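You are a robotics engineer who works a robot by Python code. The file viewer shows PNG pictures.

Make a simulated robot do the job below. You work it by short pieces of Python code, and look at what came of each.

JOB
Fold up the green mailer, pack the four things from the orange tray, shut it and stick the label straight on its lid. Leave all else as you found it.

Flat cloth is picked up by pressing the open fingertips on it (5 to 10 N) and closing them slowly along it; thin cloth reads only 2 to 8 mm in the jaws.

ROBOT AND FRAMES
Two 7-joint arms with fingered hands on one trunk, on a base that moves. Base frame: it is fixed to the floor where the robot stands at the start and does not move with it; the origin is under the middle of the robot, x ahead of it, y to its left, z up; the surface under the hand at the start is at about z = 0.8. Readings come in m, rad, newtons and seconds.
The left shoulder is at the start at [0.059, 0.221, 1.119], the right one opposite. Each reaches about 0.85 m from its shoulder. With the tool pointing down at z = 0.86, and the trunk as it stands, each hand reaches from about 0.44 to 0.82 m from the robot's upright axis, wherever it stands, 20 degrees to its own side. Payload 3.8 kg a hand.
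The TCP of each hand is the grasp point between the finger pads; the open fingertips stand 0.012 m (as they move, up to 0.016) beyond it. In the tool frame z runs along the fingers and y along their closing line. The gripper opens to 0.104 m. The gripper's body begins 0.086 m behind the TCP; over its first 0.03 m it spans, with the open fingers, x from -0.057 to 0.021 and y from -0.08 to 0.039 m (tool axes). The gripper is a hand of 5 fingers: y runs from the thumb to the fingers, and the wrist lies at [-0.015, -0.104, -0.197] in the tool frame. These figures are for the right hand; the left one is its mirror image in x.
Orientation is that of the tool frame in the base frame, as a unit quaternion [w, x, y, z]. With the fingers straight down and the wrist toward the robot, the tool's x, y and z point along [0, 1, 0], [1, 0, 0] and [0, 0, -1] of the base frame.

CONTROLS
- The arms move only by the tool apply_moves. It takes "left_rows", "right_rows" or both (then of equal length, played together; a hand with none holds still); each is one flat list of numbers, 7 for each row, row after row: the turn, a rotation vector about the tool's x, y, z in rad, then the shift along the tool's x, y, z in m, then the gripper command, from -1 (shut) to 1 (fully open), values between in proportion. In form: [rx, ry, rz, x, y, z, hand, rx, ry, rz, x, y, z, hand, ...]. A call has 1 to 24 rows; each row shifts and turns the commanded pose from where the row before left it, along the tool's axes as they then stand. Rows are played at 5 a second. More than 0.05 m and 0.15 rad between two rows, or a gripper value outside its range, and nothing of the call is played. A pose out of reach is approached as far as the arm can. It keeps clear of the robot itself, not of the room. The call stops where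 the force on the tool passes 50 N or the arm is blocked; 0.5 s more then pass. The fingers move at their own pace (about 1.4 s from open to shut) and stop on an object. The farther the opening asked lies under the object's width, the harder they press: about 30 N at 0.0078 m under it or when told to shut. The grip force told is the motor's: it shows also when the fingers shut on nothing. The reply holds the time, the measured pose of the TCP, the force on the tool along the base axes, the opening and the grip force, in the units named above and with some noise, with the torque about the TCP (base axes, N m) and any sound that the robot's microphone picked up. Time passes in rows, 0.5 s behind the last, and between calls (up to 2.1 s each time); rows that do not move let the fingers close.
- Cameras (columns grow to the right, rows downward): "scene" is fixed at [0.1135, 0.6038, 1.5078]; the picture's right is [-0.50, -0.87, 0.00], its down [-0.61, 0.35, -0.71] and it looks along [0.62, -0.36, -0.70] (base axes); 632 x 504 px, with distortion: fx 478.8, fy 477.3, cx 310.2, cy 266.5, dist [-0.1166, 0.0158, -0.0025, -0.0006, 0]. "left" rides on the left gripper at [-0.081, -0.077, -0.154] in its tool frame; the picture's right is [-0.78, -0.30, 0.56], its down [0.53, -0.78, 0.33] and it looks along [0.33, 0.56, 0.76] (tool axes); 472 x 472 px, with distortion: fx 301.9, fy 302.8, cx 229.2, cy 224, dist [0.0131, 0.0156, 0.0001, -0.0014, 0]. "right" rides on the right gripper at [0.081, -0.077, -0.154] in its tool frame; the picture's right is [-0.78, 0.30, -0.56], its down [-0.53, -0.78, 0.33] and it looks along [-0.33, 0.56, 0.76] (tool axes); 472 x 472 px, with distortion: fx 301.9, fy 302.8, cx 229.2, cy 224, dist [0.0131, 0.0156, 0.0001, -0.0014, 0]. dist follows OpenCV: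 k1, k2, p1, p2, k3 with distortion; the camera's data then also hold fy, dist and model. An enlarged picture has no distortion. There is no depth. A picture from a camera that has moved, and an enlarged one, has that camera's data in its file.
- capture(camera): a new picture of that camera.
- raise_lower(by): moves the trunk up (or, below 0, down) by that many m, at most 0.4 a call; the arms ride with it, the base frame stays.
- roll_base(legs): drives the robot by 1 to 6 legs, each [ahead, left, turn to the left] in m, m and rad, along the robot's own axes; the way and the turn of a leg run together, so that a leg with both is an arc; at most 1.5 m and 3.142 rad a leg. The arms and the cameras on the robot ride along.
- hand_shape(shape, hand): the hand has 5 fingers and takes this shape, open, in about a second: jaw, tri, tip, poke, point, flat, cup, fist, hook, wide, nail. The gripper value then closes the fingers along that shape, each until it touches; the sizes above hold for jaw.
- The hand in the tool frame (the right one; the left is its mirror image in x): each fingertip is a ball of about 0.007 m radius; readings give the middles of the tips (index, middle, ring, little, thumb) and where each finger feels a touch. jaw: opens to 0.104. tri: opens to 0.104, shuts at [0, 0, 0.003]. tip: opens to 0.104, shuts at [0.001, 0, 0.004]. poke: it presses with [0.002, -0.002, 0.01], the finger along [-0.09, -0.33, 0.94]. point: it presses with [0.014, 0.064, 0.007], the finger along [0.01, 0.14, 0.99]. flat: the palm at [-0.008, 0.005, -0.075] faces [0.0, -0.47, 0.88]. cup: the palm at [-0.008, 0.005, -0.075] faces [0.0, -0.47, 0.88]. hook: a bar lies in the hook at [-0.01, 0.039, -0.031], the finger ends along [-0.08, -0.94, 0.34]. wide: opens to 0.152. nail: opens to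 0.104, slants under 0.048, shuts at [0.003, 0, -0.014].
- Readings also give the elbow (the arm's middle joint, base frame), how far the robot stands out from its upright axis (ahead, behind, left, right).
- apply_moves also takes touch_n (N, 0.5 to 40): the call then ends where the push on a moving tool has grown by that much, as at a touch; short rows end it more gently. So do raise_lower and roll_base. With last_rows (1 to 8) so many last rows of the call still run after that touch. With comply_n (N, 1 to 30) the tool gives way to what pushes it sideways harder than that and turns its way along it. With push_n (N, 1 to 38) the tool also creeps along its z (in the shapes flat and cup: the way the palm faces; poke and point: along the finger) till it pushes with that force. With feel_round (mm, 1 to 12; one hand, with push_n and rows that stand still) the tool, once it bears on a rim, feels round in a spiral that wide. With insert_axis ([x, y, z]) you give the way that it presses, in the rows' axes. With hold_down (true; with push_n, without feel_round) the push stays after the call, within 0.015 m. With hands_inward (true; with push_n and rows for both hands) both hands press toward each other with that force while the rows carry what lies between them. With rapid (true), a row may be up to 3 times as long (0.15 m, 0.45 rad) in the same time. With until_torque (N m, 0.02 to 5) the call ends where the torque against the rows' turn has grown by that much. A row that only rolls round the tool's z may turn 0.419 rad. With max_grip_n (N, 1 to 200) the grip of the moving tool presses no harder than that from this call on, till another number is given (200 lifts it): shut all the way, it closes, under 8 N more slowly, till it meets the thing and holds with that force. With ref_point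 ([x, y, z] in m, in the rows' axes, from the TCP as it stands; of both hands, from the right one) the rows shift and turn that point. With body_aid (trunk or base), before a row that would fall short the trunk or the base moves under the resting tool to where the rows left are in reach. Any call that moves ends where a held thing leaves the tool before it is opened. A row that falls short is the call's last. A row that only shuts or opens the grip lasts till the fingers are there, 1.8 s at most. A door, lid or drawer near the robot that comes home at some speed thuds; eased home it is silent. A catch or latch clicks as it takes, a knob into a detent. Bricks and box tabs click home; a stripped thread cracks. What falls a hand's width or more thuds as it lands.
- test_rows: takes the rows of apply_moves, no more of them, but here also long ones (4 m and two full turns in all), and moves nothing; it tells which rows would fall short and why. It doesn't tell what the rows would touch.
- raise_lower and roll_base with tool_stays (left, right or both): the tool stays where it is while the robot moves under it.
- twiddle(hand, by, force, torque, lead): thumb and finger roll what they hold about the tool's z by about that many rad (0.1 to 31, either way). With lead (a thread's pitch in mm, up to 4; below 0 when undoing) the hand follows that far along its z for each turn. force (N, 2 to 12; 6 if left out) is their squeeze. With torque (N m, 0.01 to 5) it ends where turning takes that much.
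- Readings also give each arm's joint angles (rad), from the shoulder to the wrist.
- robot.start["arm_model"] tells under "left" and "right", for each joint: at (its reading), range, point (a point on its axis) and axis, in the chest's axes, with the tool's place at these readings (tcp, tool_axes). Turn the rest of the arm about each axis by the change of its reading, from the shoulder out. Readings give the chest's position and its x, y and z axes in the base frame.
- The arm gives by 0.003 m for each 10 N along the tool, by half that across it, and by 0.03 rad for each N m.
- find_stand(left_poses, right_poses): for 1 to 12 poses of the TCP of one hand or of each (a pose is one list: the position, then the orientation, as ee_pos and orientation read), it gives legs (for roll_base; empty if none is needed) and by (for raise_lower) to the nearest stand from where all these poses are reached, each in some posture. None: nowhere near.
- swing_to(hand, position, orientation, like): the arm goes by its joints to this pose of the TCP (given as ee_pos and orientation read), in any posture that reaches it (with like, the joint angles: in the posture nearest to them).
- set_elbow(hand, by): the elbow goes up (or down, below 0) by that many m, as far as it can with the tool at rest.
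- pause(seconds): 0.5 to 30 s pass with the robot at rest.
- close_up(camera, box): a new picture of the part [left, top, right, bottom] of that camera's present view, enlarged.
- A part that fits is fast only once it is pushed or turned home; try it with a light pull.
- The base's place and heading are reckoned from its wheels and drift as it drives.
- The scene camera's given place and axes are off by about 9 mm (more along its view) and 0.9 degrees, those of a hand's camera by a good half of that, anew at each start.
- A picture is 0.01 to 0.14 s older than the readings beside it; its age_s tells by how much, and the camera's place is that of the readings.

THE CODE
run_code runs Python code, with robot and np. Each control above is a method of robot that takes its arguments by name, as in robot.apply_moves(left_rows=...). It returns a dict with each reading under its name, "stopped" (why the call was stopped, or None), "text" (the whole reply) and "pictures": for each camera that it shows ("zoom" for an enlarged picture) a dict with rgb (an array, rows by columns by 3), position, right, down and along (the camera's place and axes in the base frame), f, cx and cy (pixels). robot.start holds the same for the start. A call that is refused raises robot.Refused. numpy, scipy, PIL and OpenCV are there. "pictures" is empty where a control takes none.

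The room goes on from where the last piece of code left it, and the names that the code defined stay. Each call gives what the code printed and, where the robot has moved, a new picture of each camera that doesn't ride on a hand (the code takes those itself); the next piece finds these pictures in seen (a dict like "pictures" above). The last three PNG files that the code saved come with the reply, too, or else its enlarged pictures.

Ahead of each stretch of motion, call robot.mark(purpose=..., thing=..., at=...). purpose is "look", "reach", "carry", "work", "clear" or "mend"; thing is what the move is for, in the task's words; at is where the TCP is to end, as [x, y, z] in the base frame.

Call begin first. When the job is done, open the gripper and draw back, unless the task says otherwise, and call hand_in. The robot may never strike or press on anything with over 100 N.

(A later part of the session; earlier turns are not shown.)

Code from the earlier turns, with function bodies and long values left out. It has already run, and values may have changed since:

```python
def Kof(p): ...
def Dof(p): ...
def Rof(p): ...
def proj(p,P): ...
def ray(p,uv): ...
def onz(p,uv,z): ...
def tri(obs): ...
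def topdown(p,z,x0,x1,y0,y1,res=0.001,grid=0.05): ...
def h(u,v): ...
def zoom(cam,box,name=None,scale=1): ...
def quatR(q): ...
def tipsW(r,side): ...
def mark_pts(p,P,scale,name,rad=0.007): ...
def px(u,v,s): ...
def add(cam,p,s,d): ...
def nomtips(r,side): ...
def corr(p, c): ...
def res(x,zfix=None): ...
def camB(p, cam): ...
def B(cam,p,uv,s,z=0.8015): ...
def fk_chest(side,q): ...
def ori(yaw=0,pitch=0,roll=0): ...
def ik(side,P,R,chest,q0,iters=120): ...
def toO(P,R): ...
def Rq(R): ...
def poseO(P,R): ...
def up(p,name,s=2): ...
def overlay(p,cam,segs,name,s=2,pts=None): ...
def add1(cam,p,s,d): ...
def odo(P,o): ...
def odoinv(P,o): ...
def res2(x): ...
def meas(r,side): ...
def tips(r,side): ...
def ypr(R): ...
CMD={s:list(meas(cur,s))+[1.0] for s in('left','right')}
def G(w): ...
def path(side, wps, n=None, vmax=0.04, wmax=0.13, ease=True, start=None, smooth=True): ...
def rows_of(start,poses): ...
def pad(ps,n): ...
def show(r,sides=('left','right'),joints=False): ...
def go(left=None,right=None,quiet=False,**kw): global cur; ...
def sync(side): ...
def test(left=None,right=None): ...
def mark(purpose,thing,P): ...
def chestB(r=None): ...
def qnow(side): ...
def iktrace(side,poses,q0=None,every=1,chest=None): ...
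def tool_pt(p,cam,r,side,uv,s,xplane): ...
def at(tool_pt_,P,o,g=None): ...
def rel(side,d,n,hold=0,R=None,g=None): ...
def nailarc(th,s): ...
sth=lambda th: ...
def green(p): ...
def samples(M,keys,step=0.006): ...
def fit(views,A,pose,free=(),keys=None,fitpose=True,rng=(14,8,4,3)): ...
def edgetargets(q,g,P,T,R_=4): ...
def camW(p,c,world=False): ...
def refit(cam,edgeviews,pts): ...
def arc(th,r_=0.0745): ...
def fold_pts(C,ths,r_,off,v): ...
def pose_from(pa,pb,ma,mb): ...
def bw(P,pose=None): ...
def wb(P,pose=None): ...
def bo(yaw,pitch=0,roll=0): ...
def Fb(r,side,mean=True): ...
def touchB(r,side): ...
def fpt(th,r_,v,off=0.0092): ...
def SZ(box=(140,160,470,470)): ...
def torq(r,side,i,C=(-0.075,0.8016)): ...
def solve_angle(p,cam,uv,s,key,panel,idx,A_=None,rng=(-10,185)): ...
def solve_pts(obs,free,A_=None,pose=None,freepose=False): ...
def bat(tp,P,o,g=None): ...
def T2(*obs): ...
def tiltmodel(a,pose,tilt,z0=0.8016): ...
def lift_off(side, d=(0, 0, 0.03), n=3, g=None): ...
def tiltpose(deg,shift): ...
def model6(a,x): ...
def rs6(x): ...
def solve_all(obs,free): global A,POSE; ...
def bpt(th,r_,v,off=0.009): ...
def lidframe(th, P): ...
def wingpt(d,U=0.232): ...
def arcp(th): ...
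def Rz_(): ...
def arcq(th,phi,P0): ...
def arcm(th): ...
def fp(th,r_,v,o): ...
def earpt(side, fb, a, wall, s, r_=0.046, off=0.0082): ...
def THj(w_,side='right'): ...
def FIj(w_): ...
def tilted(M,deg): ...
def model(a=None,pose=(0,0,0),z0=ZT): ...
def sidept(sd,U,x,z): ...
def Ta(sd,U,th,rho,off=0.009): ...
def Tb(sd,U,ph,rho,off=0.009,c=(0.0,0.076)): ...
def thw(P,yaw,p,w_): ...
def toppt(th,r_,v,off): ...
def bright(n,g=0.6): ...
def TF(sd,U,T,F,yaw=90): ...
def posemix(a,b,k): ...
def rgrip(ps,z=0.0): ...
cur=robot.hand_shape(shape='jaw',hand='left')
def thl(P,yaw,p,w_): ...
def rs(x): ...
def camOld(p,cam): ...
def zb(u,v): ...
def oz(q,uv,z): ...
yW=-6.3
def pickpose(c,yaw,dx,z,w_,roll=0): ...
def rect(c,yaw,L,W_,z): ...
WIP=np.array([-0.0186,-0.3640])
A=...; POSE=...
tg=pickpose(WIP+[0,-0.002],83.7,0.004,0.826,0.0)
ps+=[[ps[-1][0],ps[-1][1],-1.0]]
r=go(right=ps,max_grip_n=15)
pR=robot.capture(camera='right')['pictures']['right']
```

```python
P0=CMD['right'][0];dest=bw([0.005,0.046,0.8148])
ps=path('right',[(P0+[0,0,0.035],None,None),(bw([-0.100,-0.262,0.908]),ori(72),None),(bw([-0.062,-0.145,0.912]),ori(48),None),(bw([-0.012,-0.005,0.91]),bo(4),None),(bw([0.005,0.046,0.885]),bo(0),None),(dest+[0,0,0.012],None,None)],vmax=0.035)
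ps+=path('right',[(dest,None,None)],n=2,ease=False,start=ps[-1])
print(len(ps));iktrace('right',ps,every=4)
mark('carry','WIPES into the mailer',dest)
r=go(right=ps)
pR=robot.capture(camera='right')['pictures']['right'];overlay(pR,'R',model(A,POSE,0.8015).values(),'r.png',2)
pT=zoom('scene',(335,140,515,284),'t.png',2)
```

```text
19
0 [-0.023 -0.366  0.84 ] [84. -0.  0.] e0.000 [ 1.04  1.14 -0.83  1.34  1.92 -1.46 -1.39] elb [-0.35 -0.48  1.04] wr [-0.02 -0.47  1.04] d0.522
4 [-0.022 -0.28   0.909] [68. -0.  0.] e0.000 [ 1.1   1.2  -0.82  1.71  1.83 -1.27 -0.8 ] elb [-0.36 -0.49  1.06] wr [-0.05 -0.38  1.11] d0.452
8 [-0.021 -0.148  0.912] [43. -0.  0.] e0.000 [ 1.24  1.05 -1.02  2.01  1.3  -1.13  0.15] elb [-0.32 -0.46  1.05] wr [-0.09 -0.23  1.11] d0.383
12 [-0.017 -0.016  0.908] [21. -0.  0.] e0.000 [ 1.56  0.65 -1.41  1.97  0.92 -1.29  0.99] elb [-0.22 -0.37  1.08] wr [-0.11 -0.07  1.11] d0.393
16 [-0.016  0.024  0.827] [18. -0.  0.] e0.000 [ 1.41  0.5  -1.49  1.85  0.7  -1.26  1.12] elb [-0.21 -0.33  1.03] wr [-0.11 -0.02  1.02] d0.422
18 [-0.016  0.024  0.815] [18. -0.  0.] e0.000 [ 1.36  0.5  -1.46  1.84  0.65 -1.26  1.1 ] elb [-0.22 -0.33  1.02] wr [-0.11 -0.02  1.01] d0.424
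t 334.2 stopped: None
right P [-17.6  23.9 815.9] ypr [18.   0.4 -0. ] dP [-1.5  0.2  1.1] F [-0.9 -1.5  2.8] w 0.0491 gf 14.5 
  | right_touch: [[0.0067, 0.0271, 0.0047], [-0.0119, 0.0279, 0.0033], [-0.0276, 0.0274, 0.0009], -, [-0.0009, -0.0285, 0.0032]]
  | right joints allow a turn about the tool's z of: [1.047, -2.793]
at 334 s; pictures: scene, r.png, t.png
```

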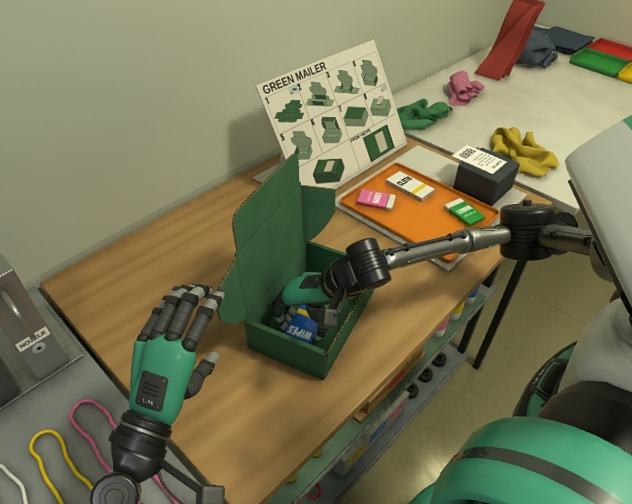

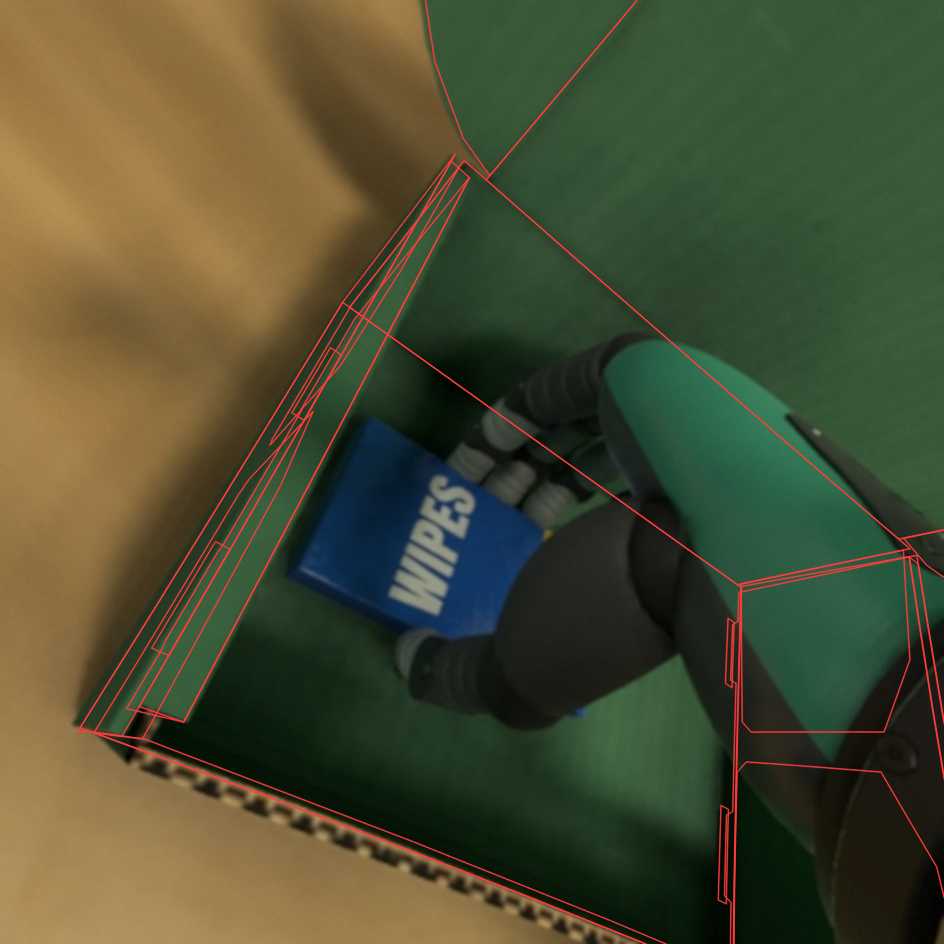

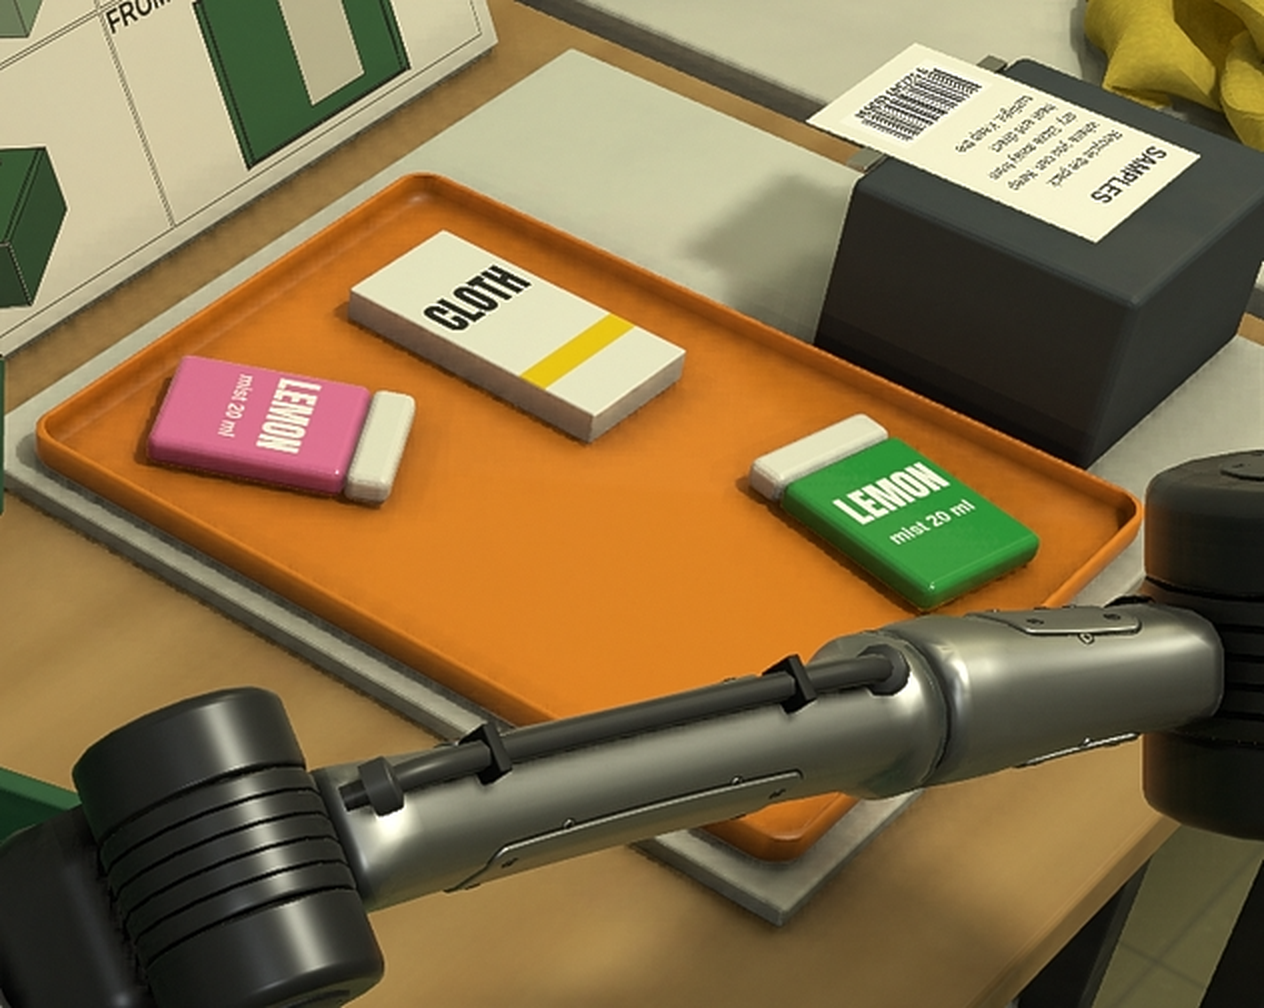

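```python
q=camB(pT,'S')
print('cloth bottom',[oz(q,px(*u,2),0.8135) for u in [(349,317),(589,443),(682,378)]])
for z in (0.826,0.828,0.830): print('cloth top',z,[oz(q,px(*u,2),z) for u in [(350,289),(592,416),(685,352),(444,231)]])
print('pink bottom',[oz(q,px(*u,2),0.8135) for u in [(143,463),(383,507)]])
print('pink top',[oz(q,px(*u,2),0.826) for u in [(146,436),(386,483),(417,394),(183,354)]])
print('green bottom',[oz(q,px(*u,2),0.8135) for u in [(748,488),(928,612),(1040,556)]])
print('green top',[oz(q,px(*u,2),0.826) for u in [(750,463),(931,592),(1043,535),(863,412)]])
print('rim',[oz(q,px(*u,2),0.8245) for u in [(45,440),(520,708),(430,175),(800,335),(1130,500),(45,420),(405,178)]])
print('label',[oz(q,px(*u,2),0.885) for u in [(806,121),(914,43),(1200,156),(1097,242)]])
print('disp bottom',[oz(q,px(*u,2),0.806) for u in [(1090,465),(1238,340)]])
```

```text
cloth bottom [array([ 154.7, -456.5,  813.5]), array([  46.3, -453.6,  813.5]), array([  44.2, -509.3,  813.5])]
cloth top 0.826 [array([ 155.3, -455.6,  826. ]), array([  46.4, -452.1,  826. ]), array([  44.2, -507.2,  826. ]), array([ 153.1, -510.5,  826. ])]
cloth top 0.828 [array([ 153.7, -453.1,  828. ]), array([  45.1, -449.6,  828. ]), array([  42.9, -504.5,  828. ]), array([ 151.4, -507.8,  828. ])]
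cloth top 0.83 [array([ 152. , -450.6,  830. ]), array([  43.8, -447.1,  830. ]), array([  41.6, -501.9,  830. ]), array([ 149.8, -505.2,  830. ])]
pink bottom [array([ 152.8, -335.6,  813.5]), array([  76.8, -373.8,  813.5])]
pink top [array([ 152., -335.,  826.]), array([  75.4, -371.3,  826. ]), array([  98.5, -420.1,  826. ]), array([ 173.7, -381.6,  826. ])]
green bottom [array([  -8.5, -470.2,  813.5]), array([ -88.7, -454.1,  813.5]), array([-100.7, -506.6,  813.5])]
green top [array([  -8.4, -467.2,  826. ]), array([ -89.7, -448.5,  826. ]), array([-101.3, -501.1,  826. ]), array([ -21. , -519.8,  826. ])]
rim [array([ 177.2, -310.4,  824.5]), array([ -24.7, -308.9,  824.5]), array([ 181.2, -540.1,  824.5]), array([  21. , -546.9,  824.5]), array([-112.5, -540.9,  824.5]), array([ 184.8, -319.2,  824.5]), array([ 186.9, -531.8,  824.5])]
label [array([  53.2, -579.4,  885. ]), array([  53.4, -653.9,  885. ]), array([ -60. , -655.6,  885. ]), array([ -60.4, -581. ,  885. ])]
disp bottom [array([ -84.6, -574.8,  806. ]), array([ -86.7, -681.9,  806. ])]
at 334 s; pictures: none, as the robot has not moved
```

```python
CLO=np.array([0.1003,-0.4823]);yC=-1.5
PNK=np.array([0.126,-0.379]);yP=26.7
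GRN=np.array([-0.0547,-0.4875]);yG=-12.5
P0=CMD['right'][0]
tg=pickpose(CLO,-91.5,-0.014,0.848,0.069)
ps0=path('right',[(P0+[0,0,0.0015],None,G(0.067))],n=3,ease=False)
ps1=path('right',[(bw([0.003,0.046,0.865]),None,None),(bw([-0.014,-0.005,0.905]),bo(-4),None),(bw([-0.062,-0.145,0.908]),ori(-12),None),([0.015,-0.35,0.90],ori(-58),None),(tg[0]+[-0.004,0.012,0.02],ori(-88),tg[2]),tg],vmax=0.04,start=ps0[-1])
print(len(ps1));iktrace('right',ps0+ps1+[[tg[0]-[0,0,0.022],tg[1],0]],every=3)
test(right=ps0+ps1+[[tg[0]-[0,0,0.022],tg[1],0]])
print([ (j['range']) for j in robot.start['arm_model']['right']['joints']] if 'joints' in robot.start['arm_model']['right'] else robot.start['arm_model']['right'].keys())
```

```text
20
0 [-0.016  0.024  0.815] [18. -0.  0.] e0.000 [ 1.22  0.47 -1.31  1.84  0.58 -1.32  1.01] elb [-0.23 -0.33  0.99] wr [-0.11 -0.02  1.01] d0.424
3 [-0.017  0.024  0.833] [18. -0.  0.] e0.000 [ 1.37  0.5  -1.42  1.86  0.68 -1.3   1.08] elb [-0.22 -0.33  1.02] wr [-0.11 -0.02  1.03] d0.420
6 [-0.019 -0.035  0.905] [13. -0.  0.] e0.000 [ 1.63  0.69 -1.5   2.01  0.91 -1.33  1.16] elb [-0.23 -0.38  1.09] wr [-0.12 -0.07  1.1 ] d0.384
9 [-0.022 -0.152  0.908] [-7. -0.  0.] e0.000 [ 1.68  0.97 -1.54  2.14  0.9  -1.41  1.35] elb [-0.28 -0.45  1.11] wr [-0.13 -0.15  1.11] d0.351
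12 [-0.016 -0.241  0.907] [-28.  -0.   0.] e0.000 [ 1.72  1.11 -1.58  2.12  0.9  -1.51  1.53] elb [-0.31 -0.47  1.11] wr [-0.12 -0.21  1.1 ] d0.356
15 [ 0.004 -0.316  0.903] [-49.  -0.   0.] e0.000 [ 1.78  1.12 -1.66  1.96  0.92 -1.59  1.7 ] elb [-0.32 -0.47  1.12] wr [-0.08 -0.25  1.1 ] d0.396
18 [ 0.04  -0.399  0.893] [-70.  -0.   0.] e0.000 [ 1.79  1.05 -1.7   1.63  0.96 -1.63  1.81] elb [-0.3  -0.46  1.12] wr [-0.01 -0.31  1.09] d0.470
21 [ 0.084 -0.475  0.863] [-89.  -0.   0.] e0.000 [ 1.7   0.85 -1.67  1.08  0.98 -1.6   1.84] elb [-0.25 -0.42  1.1 ] wr [ 0.07 -0.37  1.06] d0.562
23 [ 0.086 -0.482  0.826] [-92.  -0.   0.] e0.000 [ 1.59  0.8  -1.61  0.98  0.94 -1.55  1.85] elb [-0.25 -0.41  1.08] wr [ 0.07 -0.38  1.02] d0.575
every row is in reach
right fingertips at the last pose, as now bent (base frame): [[0.841, -0.122, 0.823], [0.825, -0.128, 0.823], [0.808, -0.132, 0.827], [0.794, -0.132, 0.839], [0.817, -0.061, 0.824]]
dict_keys(['at', 'range', 'point', 'axis', 'slides', 'tcp', 'tool_axes'])
at 334 s; pictures: scene
```

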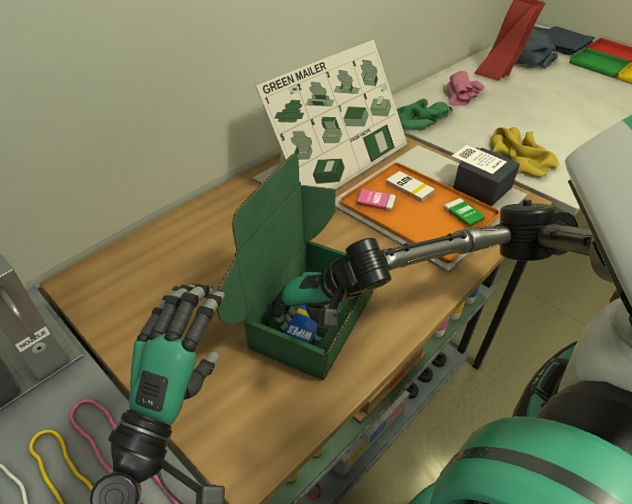

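```python
for p in ps0: p[2]=G(0.067)
mark('reach','CLOTH from the orange tray',tg[0]-[0,0,0.0215])
r=go(right=ps0[1:]+ps1)
pR=robot.capture(camera='right')['pictures']['right'];overlay(pR,'R',[rect(CLO,yC,0.109,0.055,0.8255),rect(PNK,yP,0.083,0.053,0.825)],'r.png',2)
print(np.round(tips(r,'right')*1000,1))
pB=zoom('scene',(200,200,420,376),'b.png',2)
```

```text
t 338.9 stopped: None
right P [  84.8 -482.1  850.1] ypr [-91.4  -0.2   0.3] dP [-1.5 -0.2  2.1] F [-0.1 -0.8 -0.4] w 0.0698 gf 0.0 
  | right joints allow a turn about the tool's z of: [0.524, -2.443]
[[  89.5 -523.   846.1]
 [  72.7 -522.6  846. ]
 [  56.1 -523.5  849.7]
 [  41.2 -523.8  861.8]
 [  85.6 -440.7  847.2]]
at 339 s; pictures: scene, r.png, b.png
```

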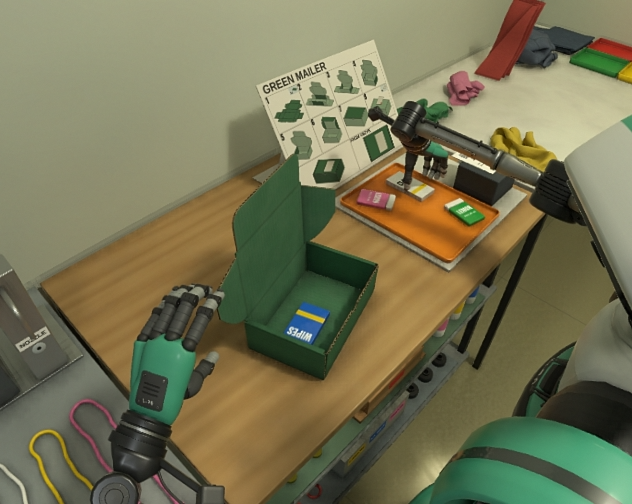

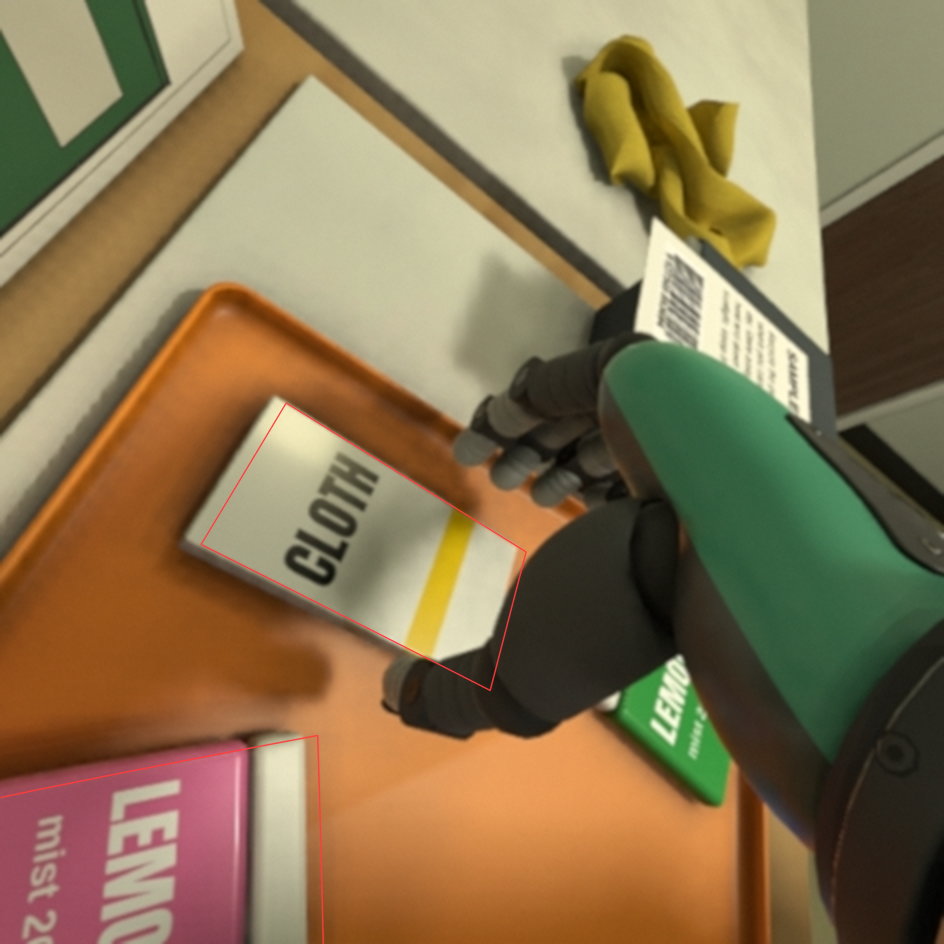

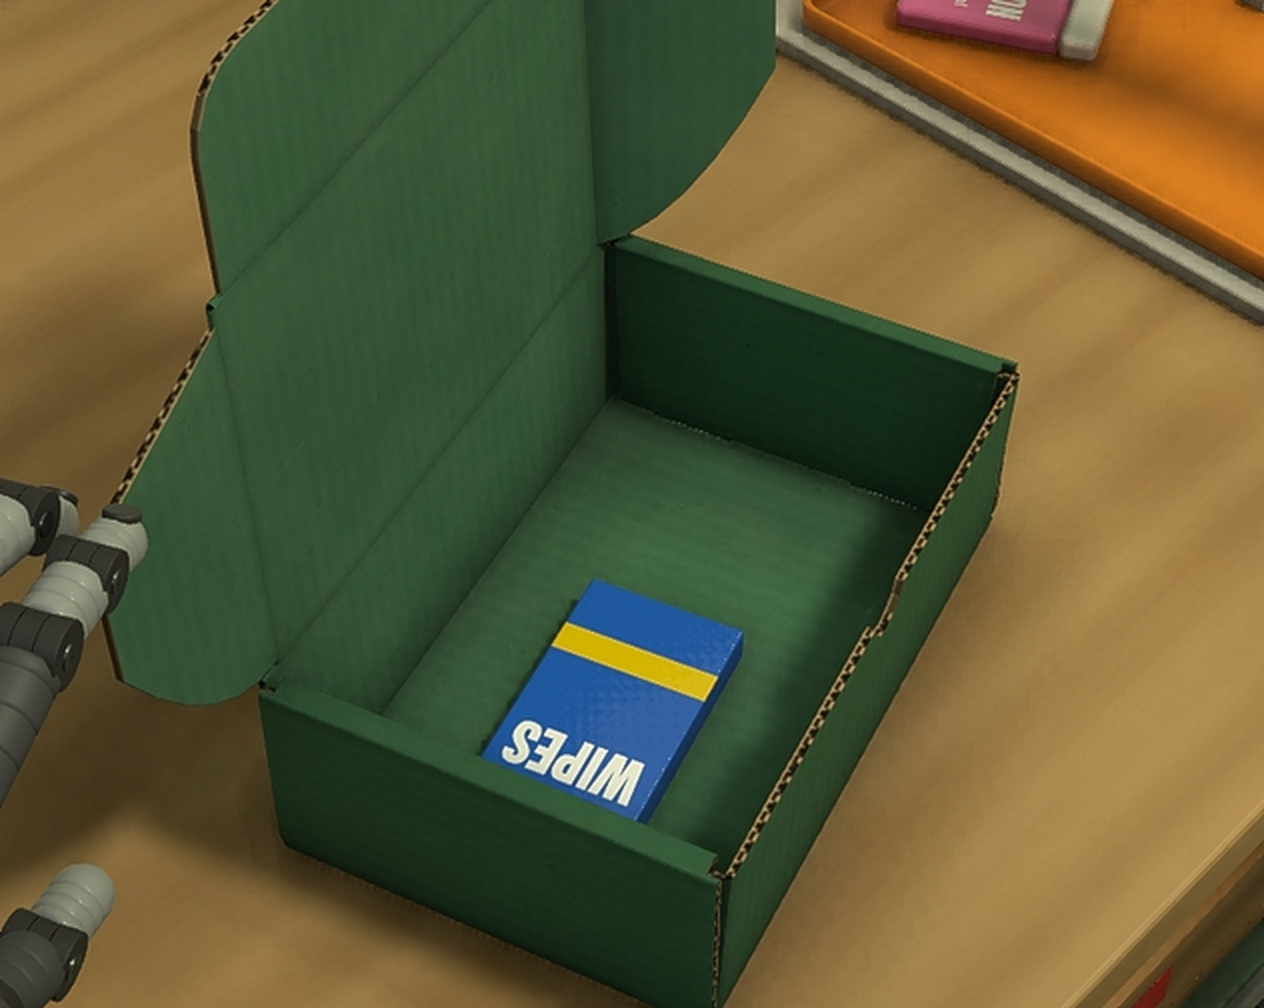

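```python
pD2=zoom('right',(290,85,440,235),'d2.png',2)
tg=pickpose(CLO,-91.5,-0.012,0.8262,0.069)
ps=path('right',[tg],n=4);ps+=[ps[-1],[ps[-1][0],ps[-1][1],-1.0]]
r=go(right=ps,max_grip_n=15)
print(cur['right_fingertips'])
pR=robot.capture(camera='right')['pictures']['right'];overlay(pR,'R',[rect(CLO,yC,0.109,0.055,0.8255),rect(PNK,yP,0.083,0.053,0.825)],'r.png',2)
q=camB(pB,'S');print([np.round(wb(onz(q,px(*u,2),0.8141)[0])*1000,1) for u in [(595,579),(744,632)]])
```

```text
t 341.2 stopped: None
right P [  86.7 -483.5  827.9] ypr [-91.3   0.    0.3] dP [-1.6 -1.5  1.7] F [-0.2  0.7  0.6] w 0.051 gf 14.9 
  | left_mean force: [0.1, 0.12, 0.22]
  | right_mean force: [-0.15, -0.04, -0.02]
  | right_touch: [[0.0059, 0.0258, 0.0034], [-0.0118, 0.0252, 0.004], [-0.0283, 0.0251, 0.0014], -, [0.0011, -0.0302, 0.0024]]
  | right joints allow a turn about the tool's z of: [0.349, -2.443]
[[0.0058, 0.0316, 0.0043], [-0.0111, 0.0311, 0.0039], [-0.028, 0.0302, 0.0003], [-0.043, 0.0432, -0.0129], [0.0017, -0.0363, 0.0031]]
[array([ 30.3, -17.1, 814.1]), array([-25.1, -18.1, 814.1])]
at 341 s; pictures: scene, d2.png, r.png
```

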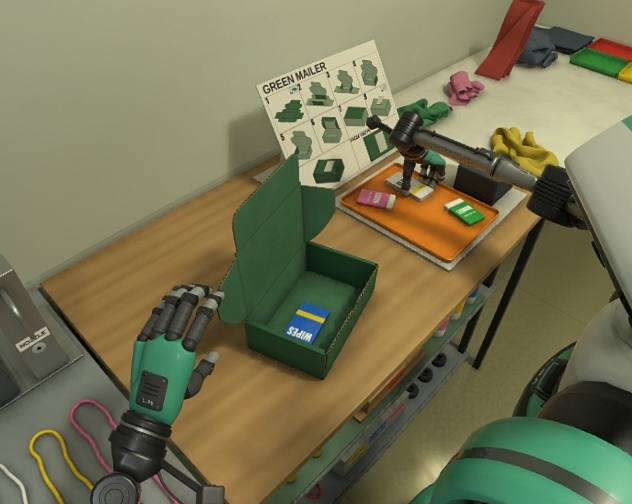

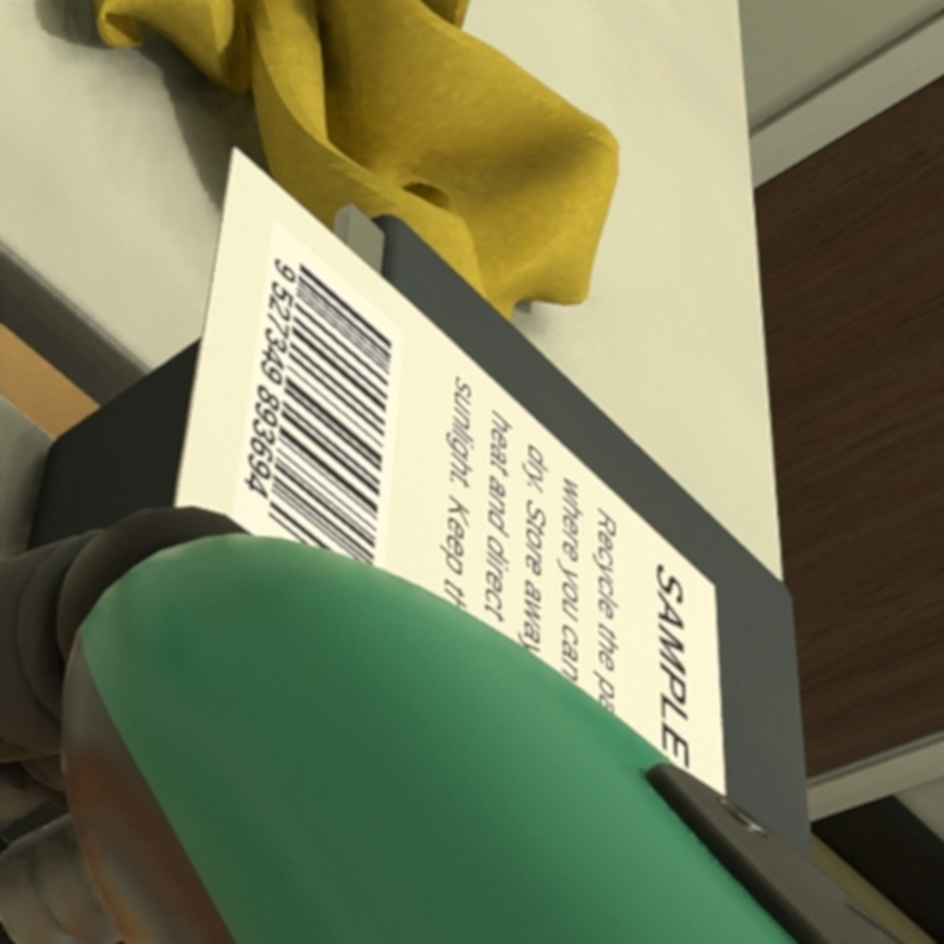

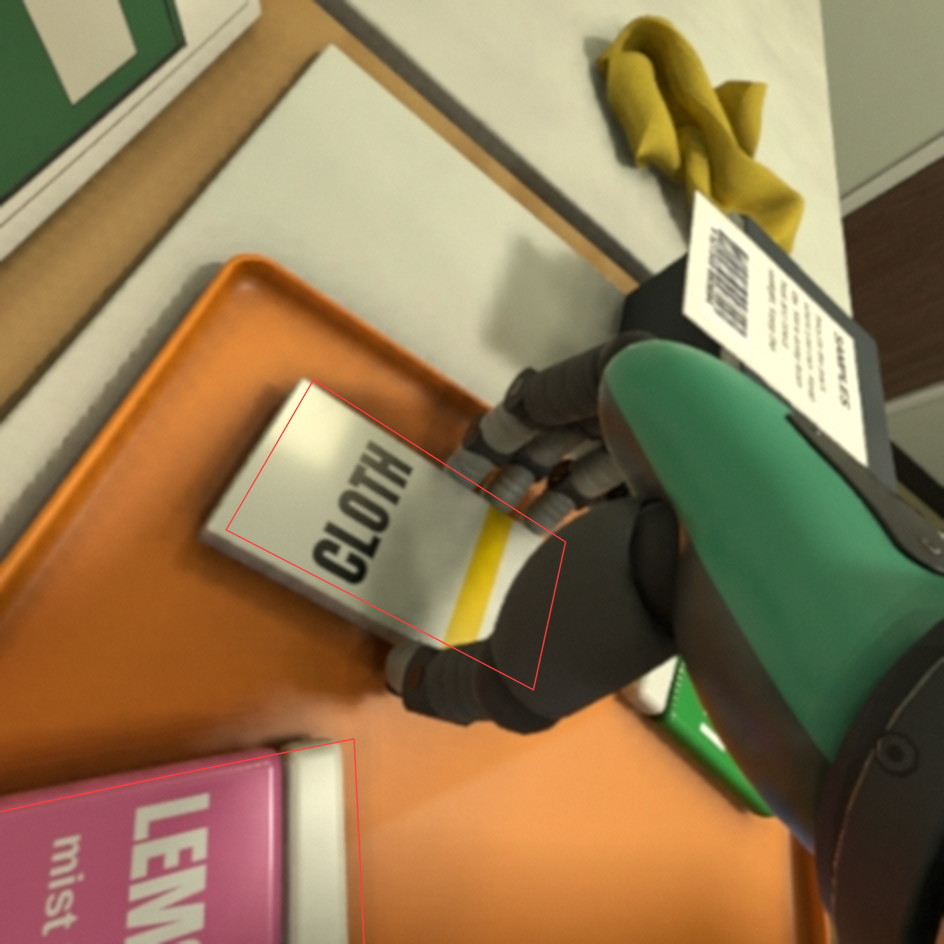

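```python
pD3=zoom('right',(305,85,465,245),'d3.png',2)
P0=CMD['right'][0];dest=bw([0.0055,0.021,0.8282])
ps=path('right',[(P0+[-0.002,0.006,0.03],ori(-90),None),([0.02,-0.36,0.905],ori(-60),None),(bw([-0.062,-0.145,0.912]),ori(-12),None),(bw([-0.012,-0.02,0.912]),bo(-3),None),(bw([0.0055,0.021,0.888]),bo(0),None),(dest+[0,0,0.01],None,None)],vmax=0.04)
ps+=path('right',[(dest,None,None)],n=2,ease=False,start=ps[-1])
print(len(ps))
mark('carry','CLOTH into the mailer',dest)
r=go(right=ps)
pR=robot.capture(camera='right')['pictures']['right'];overlay(pR,'R',model(A,POSE,0.8015).values(),'r.png',2)
print('label',[np.round(tri([(camB(pT,'S'),px(*a,2)),(camB(pD2,'R'),px(*b,2))])[0]*1000,1) for a,b in [((914,43),(234,146)),((1200,156),(714,584))]])
```

```text
22
t 345.9 stopped: None
right P [ -9.    1.1 828.4] ypr [17.9  0.4 -0.2] dP [-1.   1.   0.2] F [-0.  -0.8  1. ] w 0.0484 gf 14.7 
  | right_touch: [[0.0059, 0.0255, 0.0034], [-0.0114, 0.0258, 0.004], [-0.0268, 0.025, 0.0011], -, [-0.0004, -0.0295, 0.0028]]
  | right joints allow a turn about the tool's z of: [2.269, -3.316]
label [array([  56.5, -661.3,  881.2]), array([ -58.4, -660.6,  882.5])]
at 346 s; pictures: scene, d3.png, r.png
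```

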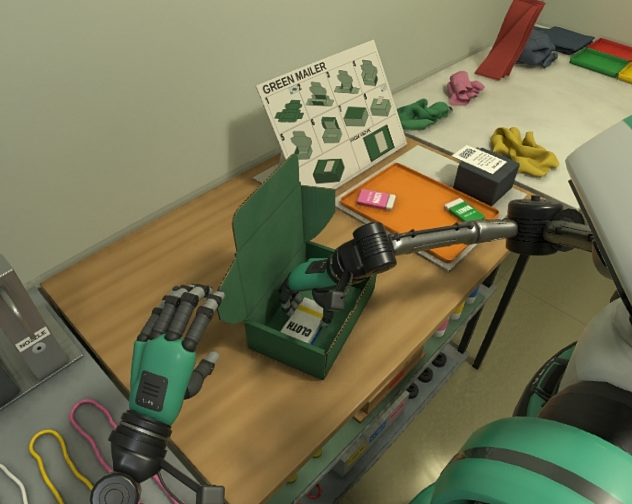

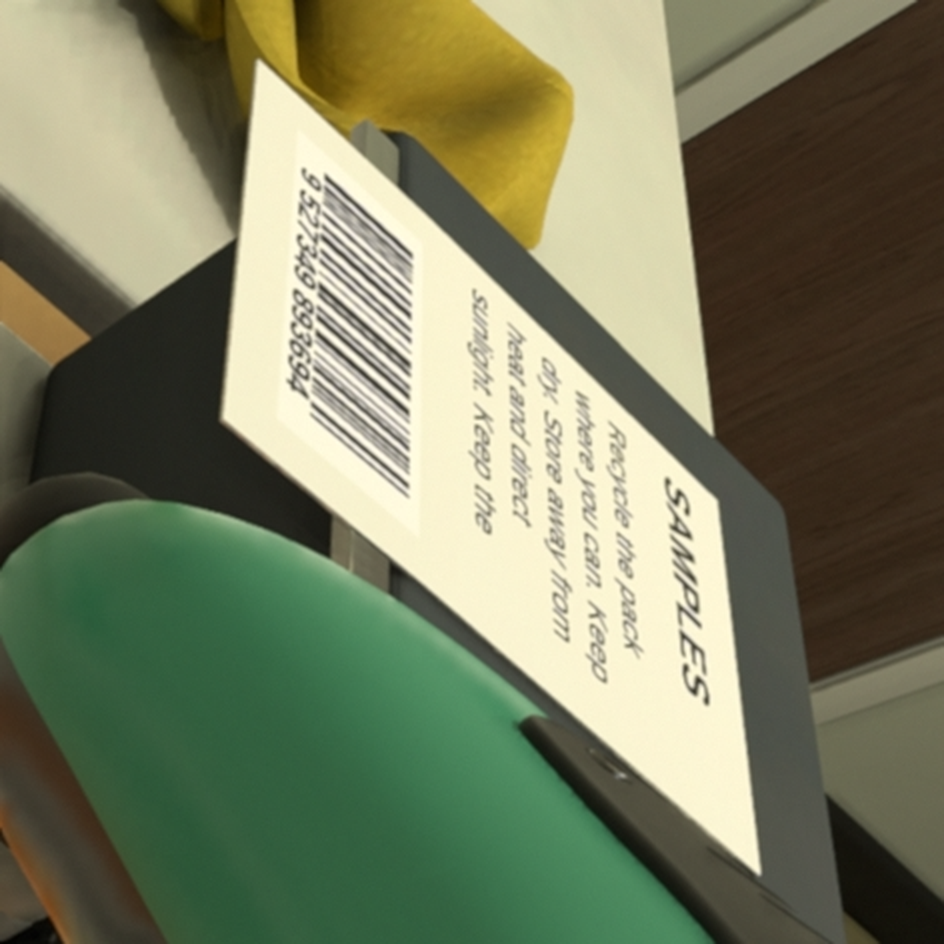

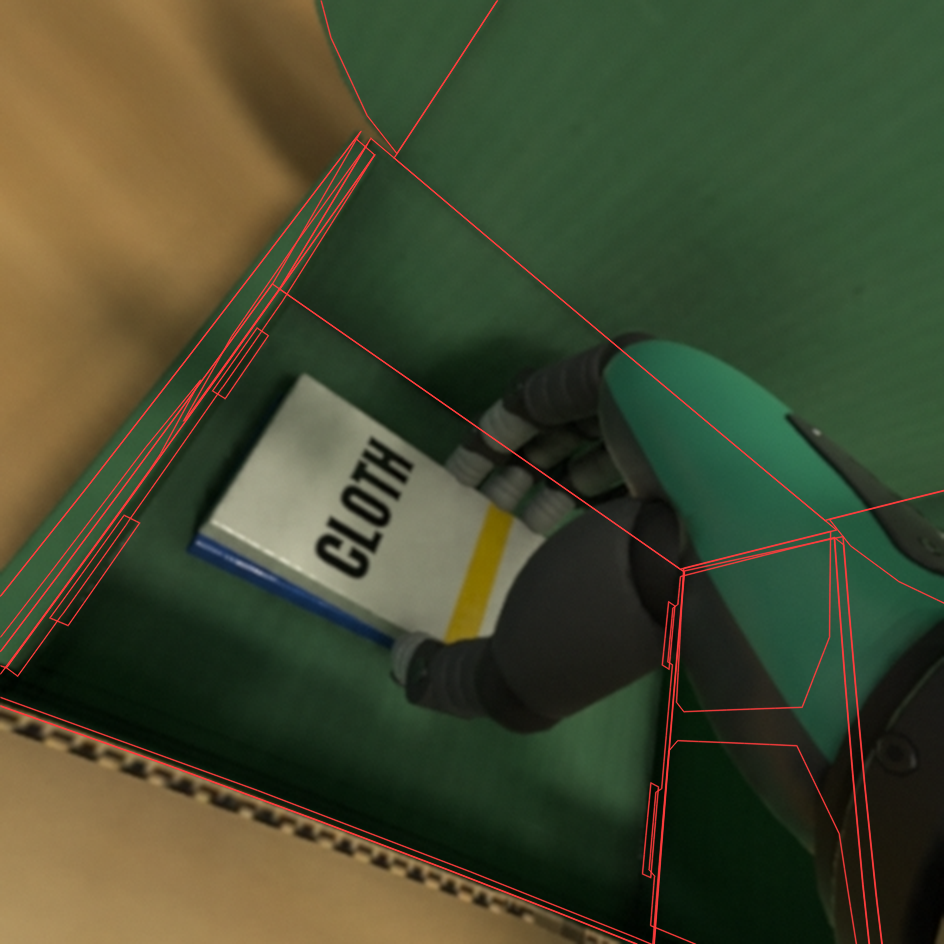

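```python
P0=CMD['right'][0];PNK=np.array([0.128,-0.3785])
tg=pickpose(PNK,-63.3,0.007,0.848,0.068)
ps0=[[P0+[0,0,0.0007*i],CMD['right'][1],G(0.068)] for i in (1,2)]
ps1=path('right',[(bw([0.003,0.02,0.872]),None,None),(bw([-0.016,-0.025,0.905]),bo(-4),None),(bw([-0.062,-0.145,0.908]),ori(-10),None),([0.035,-0.31,0.902],ori(-42),None),(tg[0]+[-0.012,0.006,0.022],ori(-61),tg[2]),tg],vmax=0.04,start=ps0[-1])
mark('reach','pink LEMON spray from the orange tray',tg[0]-[0,0,0.022])
r=go(right=ps0+ps1)
pR=robot.capture(camera='right')['pictures']['right'];overlay(pR,'R',[rect(PNK,yP,0.082,0.053,0.825)],'r.png',2)
print(np.round(tips(r,'right')*1000,1))
pB=zoom('scene',(200,200,420,376),'b.png',2)
```

```text
t 350.8 stopped: None
right P [ 132.4 -376.6  848.6] ypr [-63.3   0.2   0.3] dP [-1.8 -1.3  0.6] F [-0.1  0.4 -0.6] w 0.0689 gf 0.2 
  | right joints allow a turn about the tool's z of: [0.698, -2.094]
[[ 157.2 -410.   845.3]
 [ 141.4 -417.9  844.8]
 [ 127.1 -425.3  848.1]
 [ 113.4 -434.4  861.7]
 [ 113.6 -339.7  845.5]]
at 351 s; pictures: scene, r.png, b.png
```

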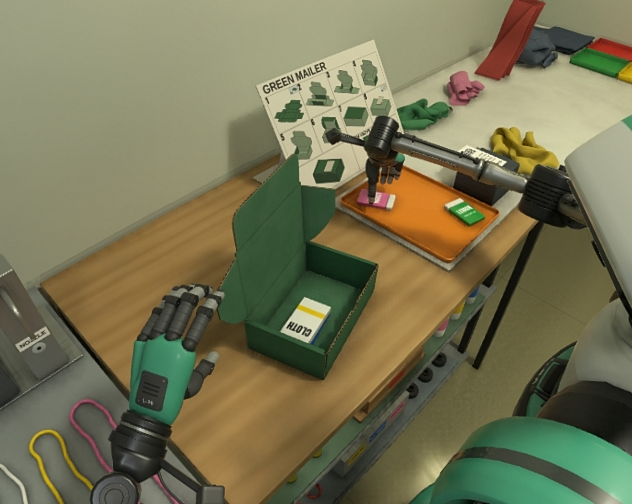

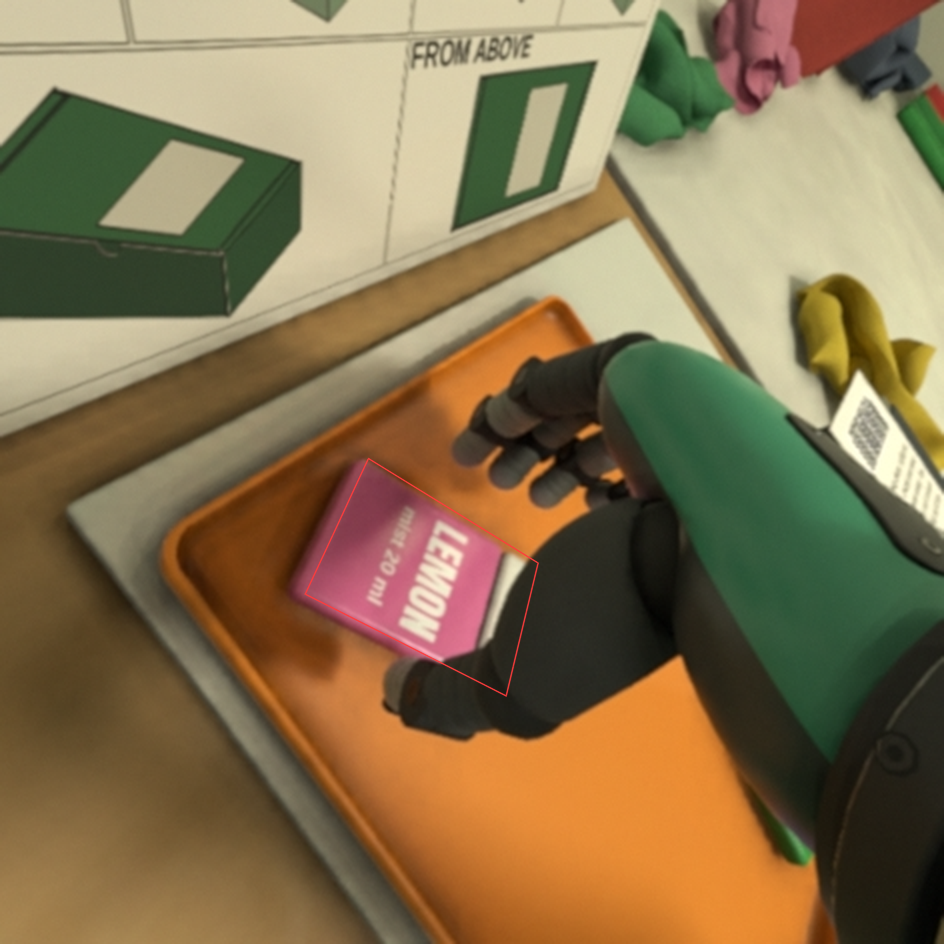

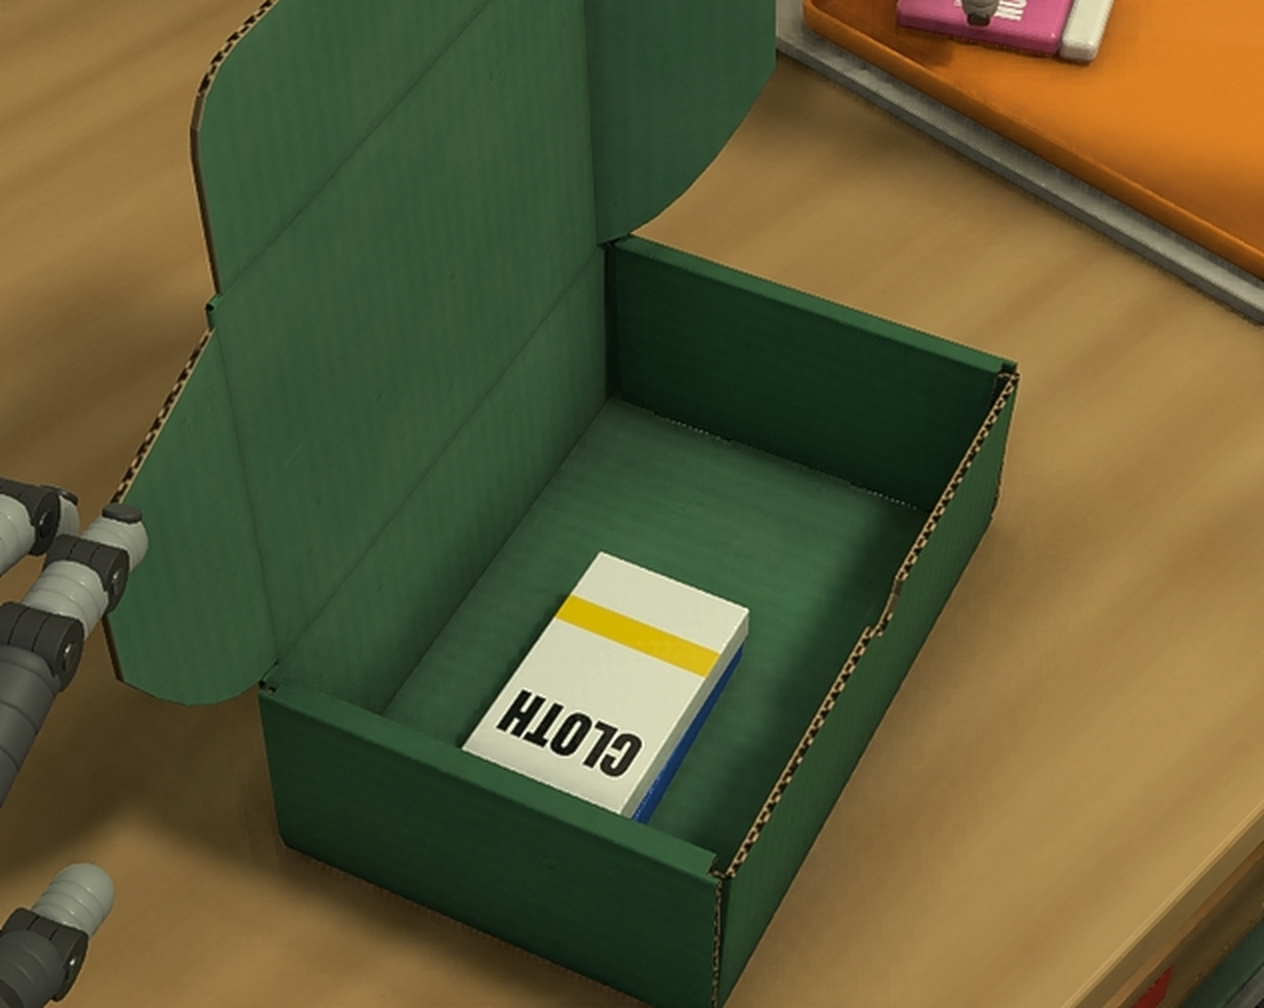

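```python
pC=zoom('right',(195,5,325,135),'c.png',2)
pC2=zoom('right',(0,10,170,180),'c2.png',2)
pC3=zoom('scene',(345,95,405,143),'c3.png',2)
```

```text
at 351 s; pictures: c.png, c2.png, c3.png
```

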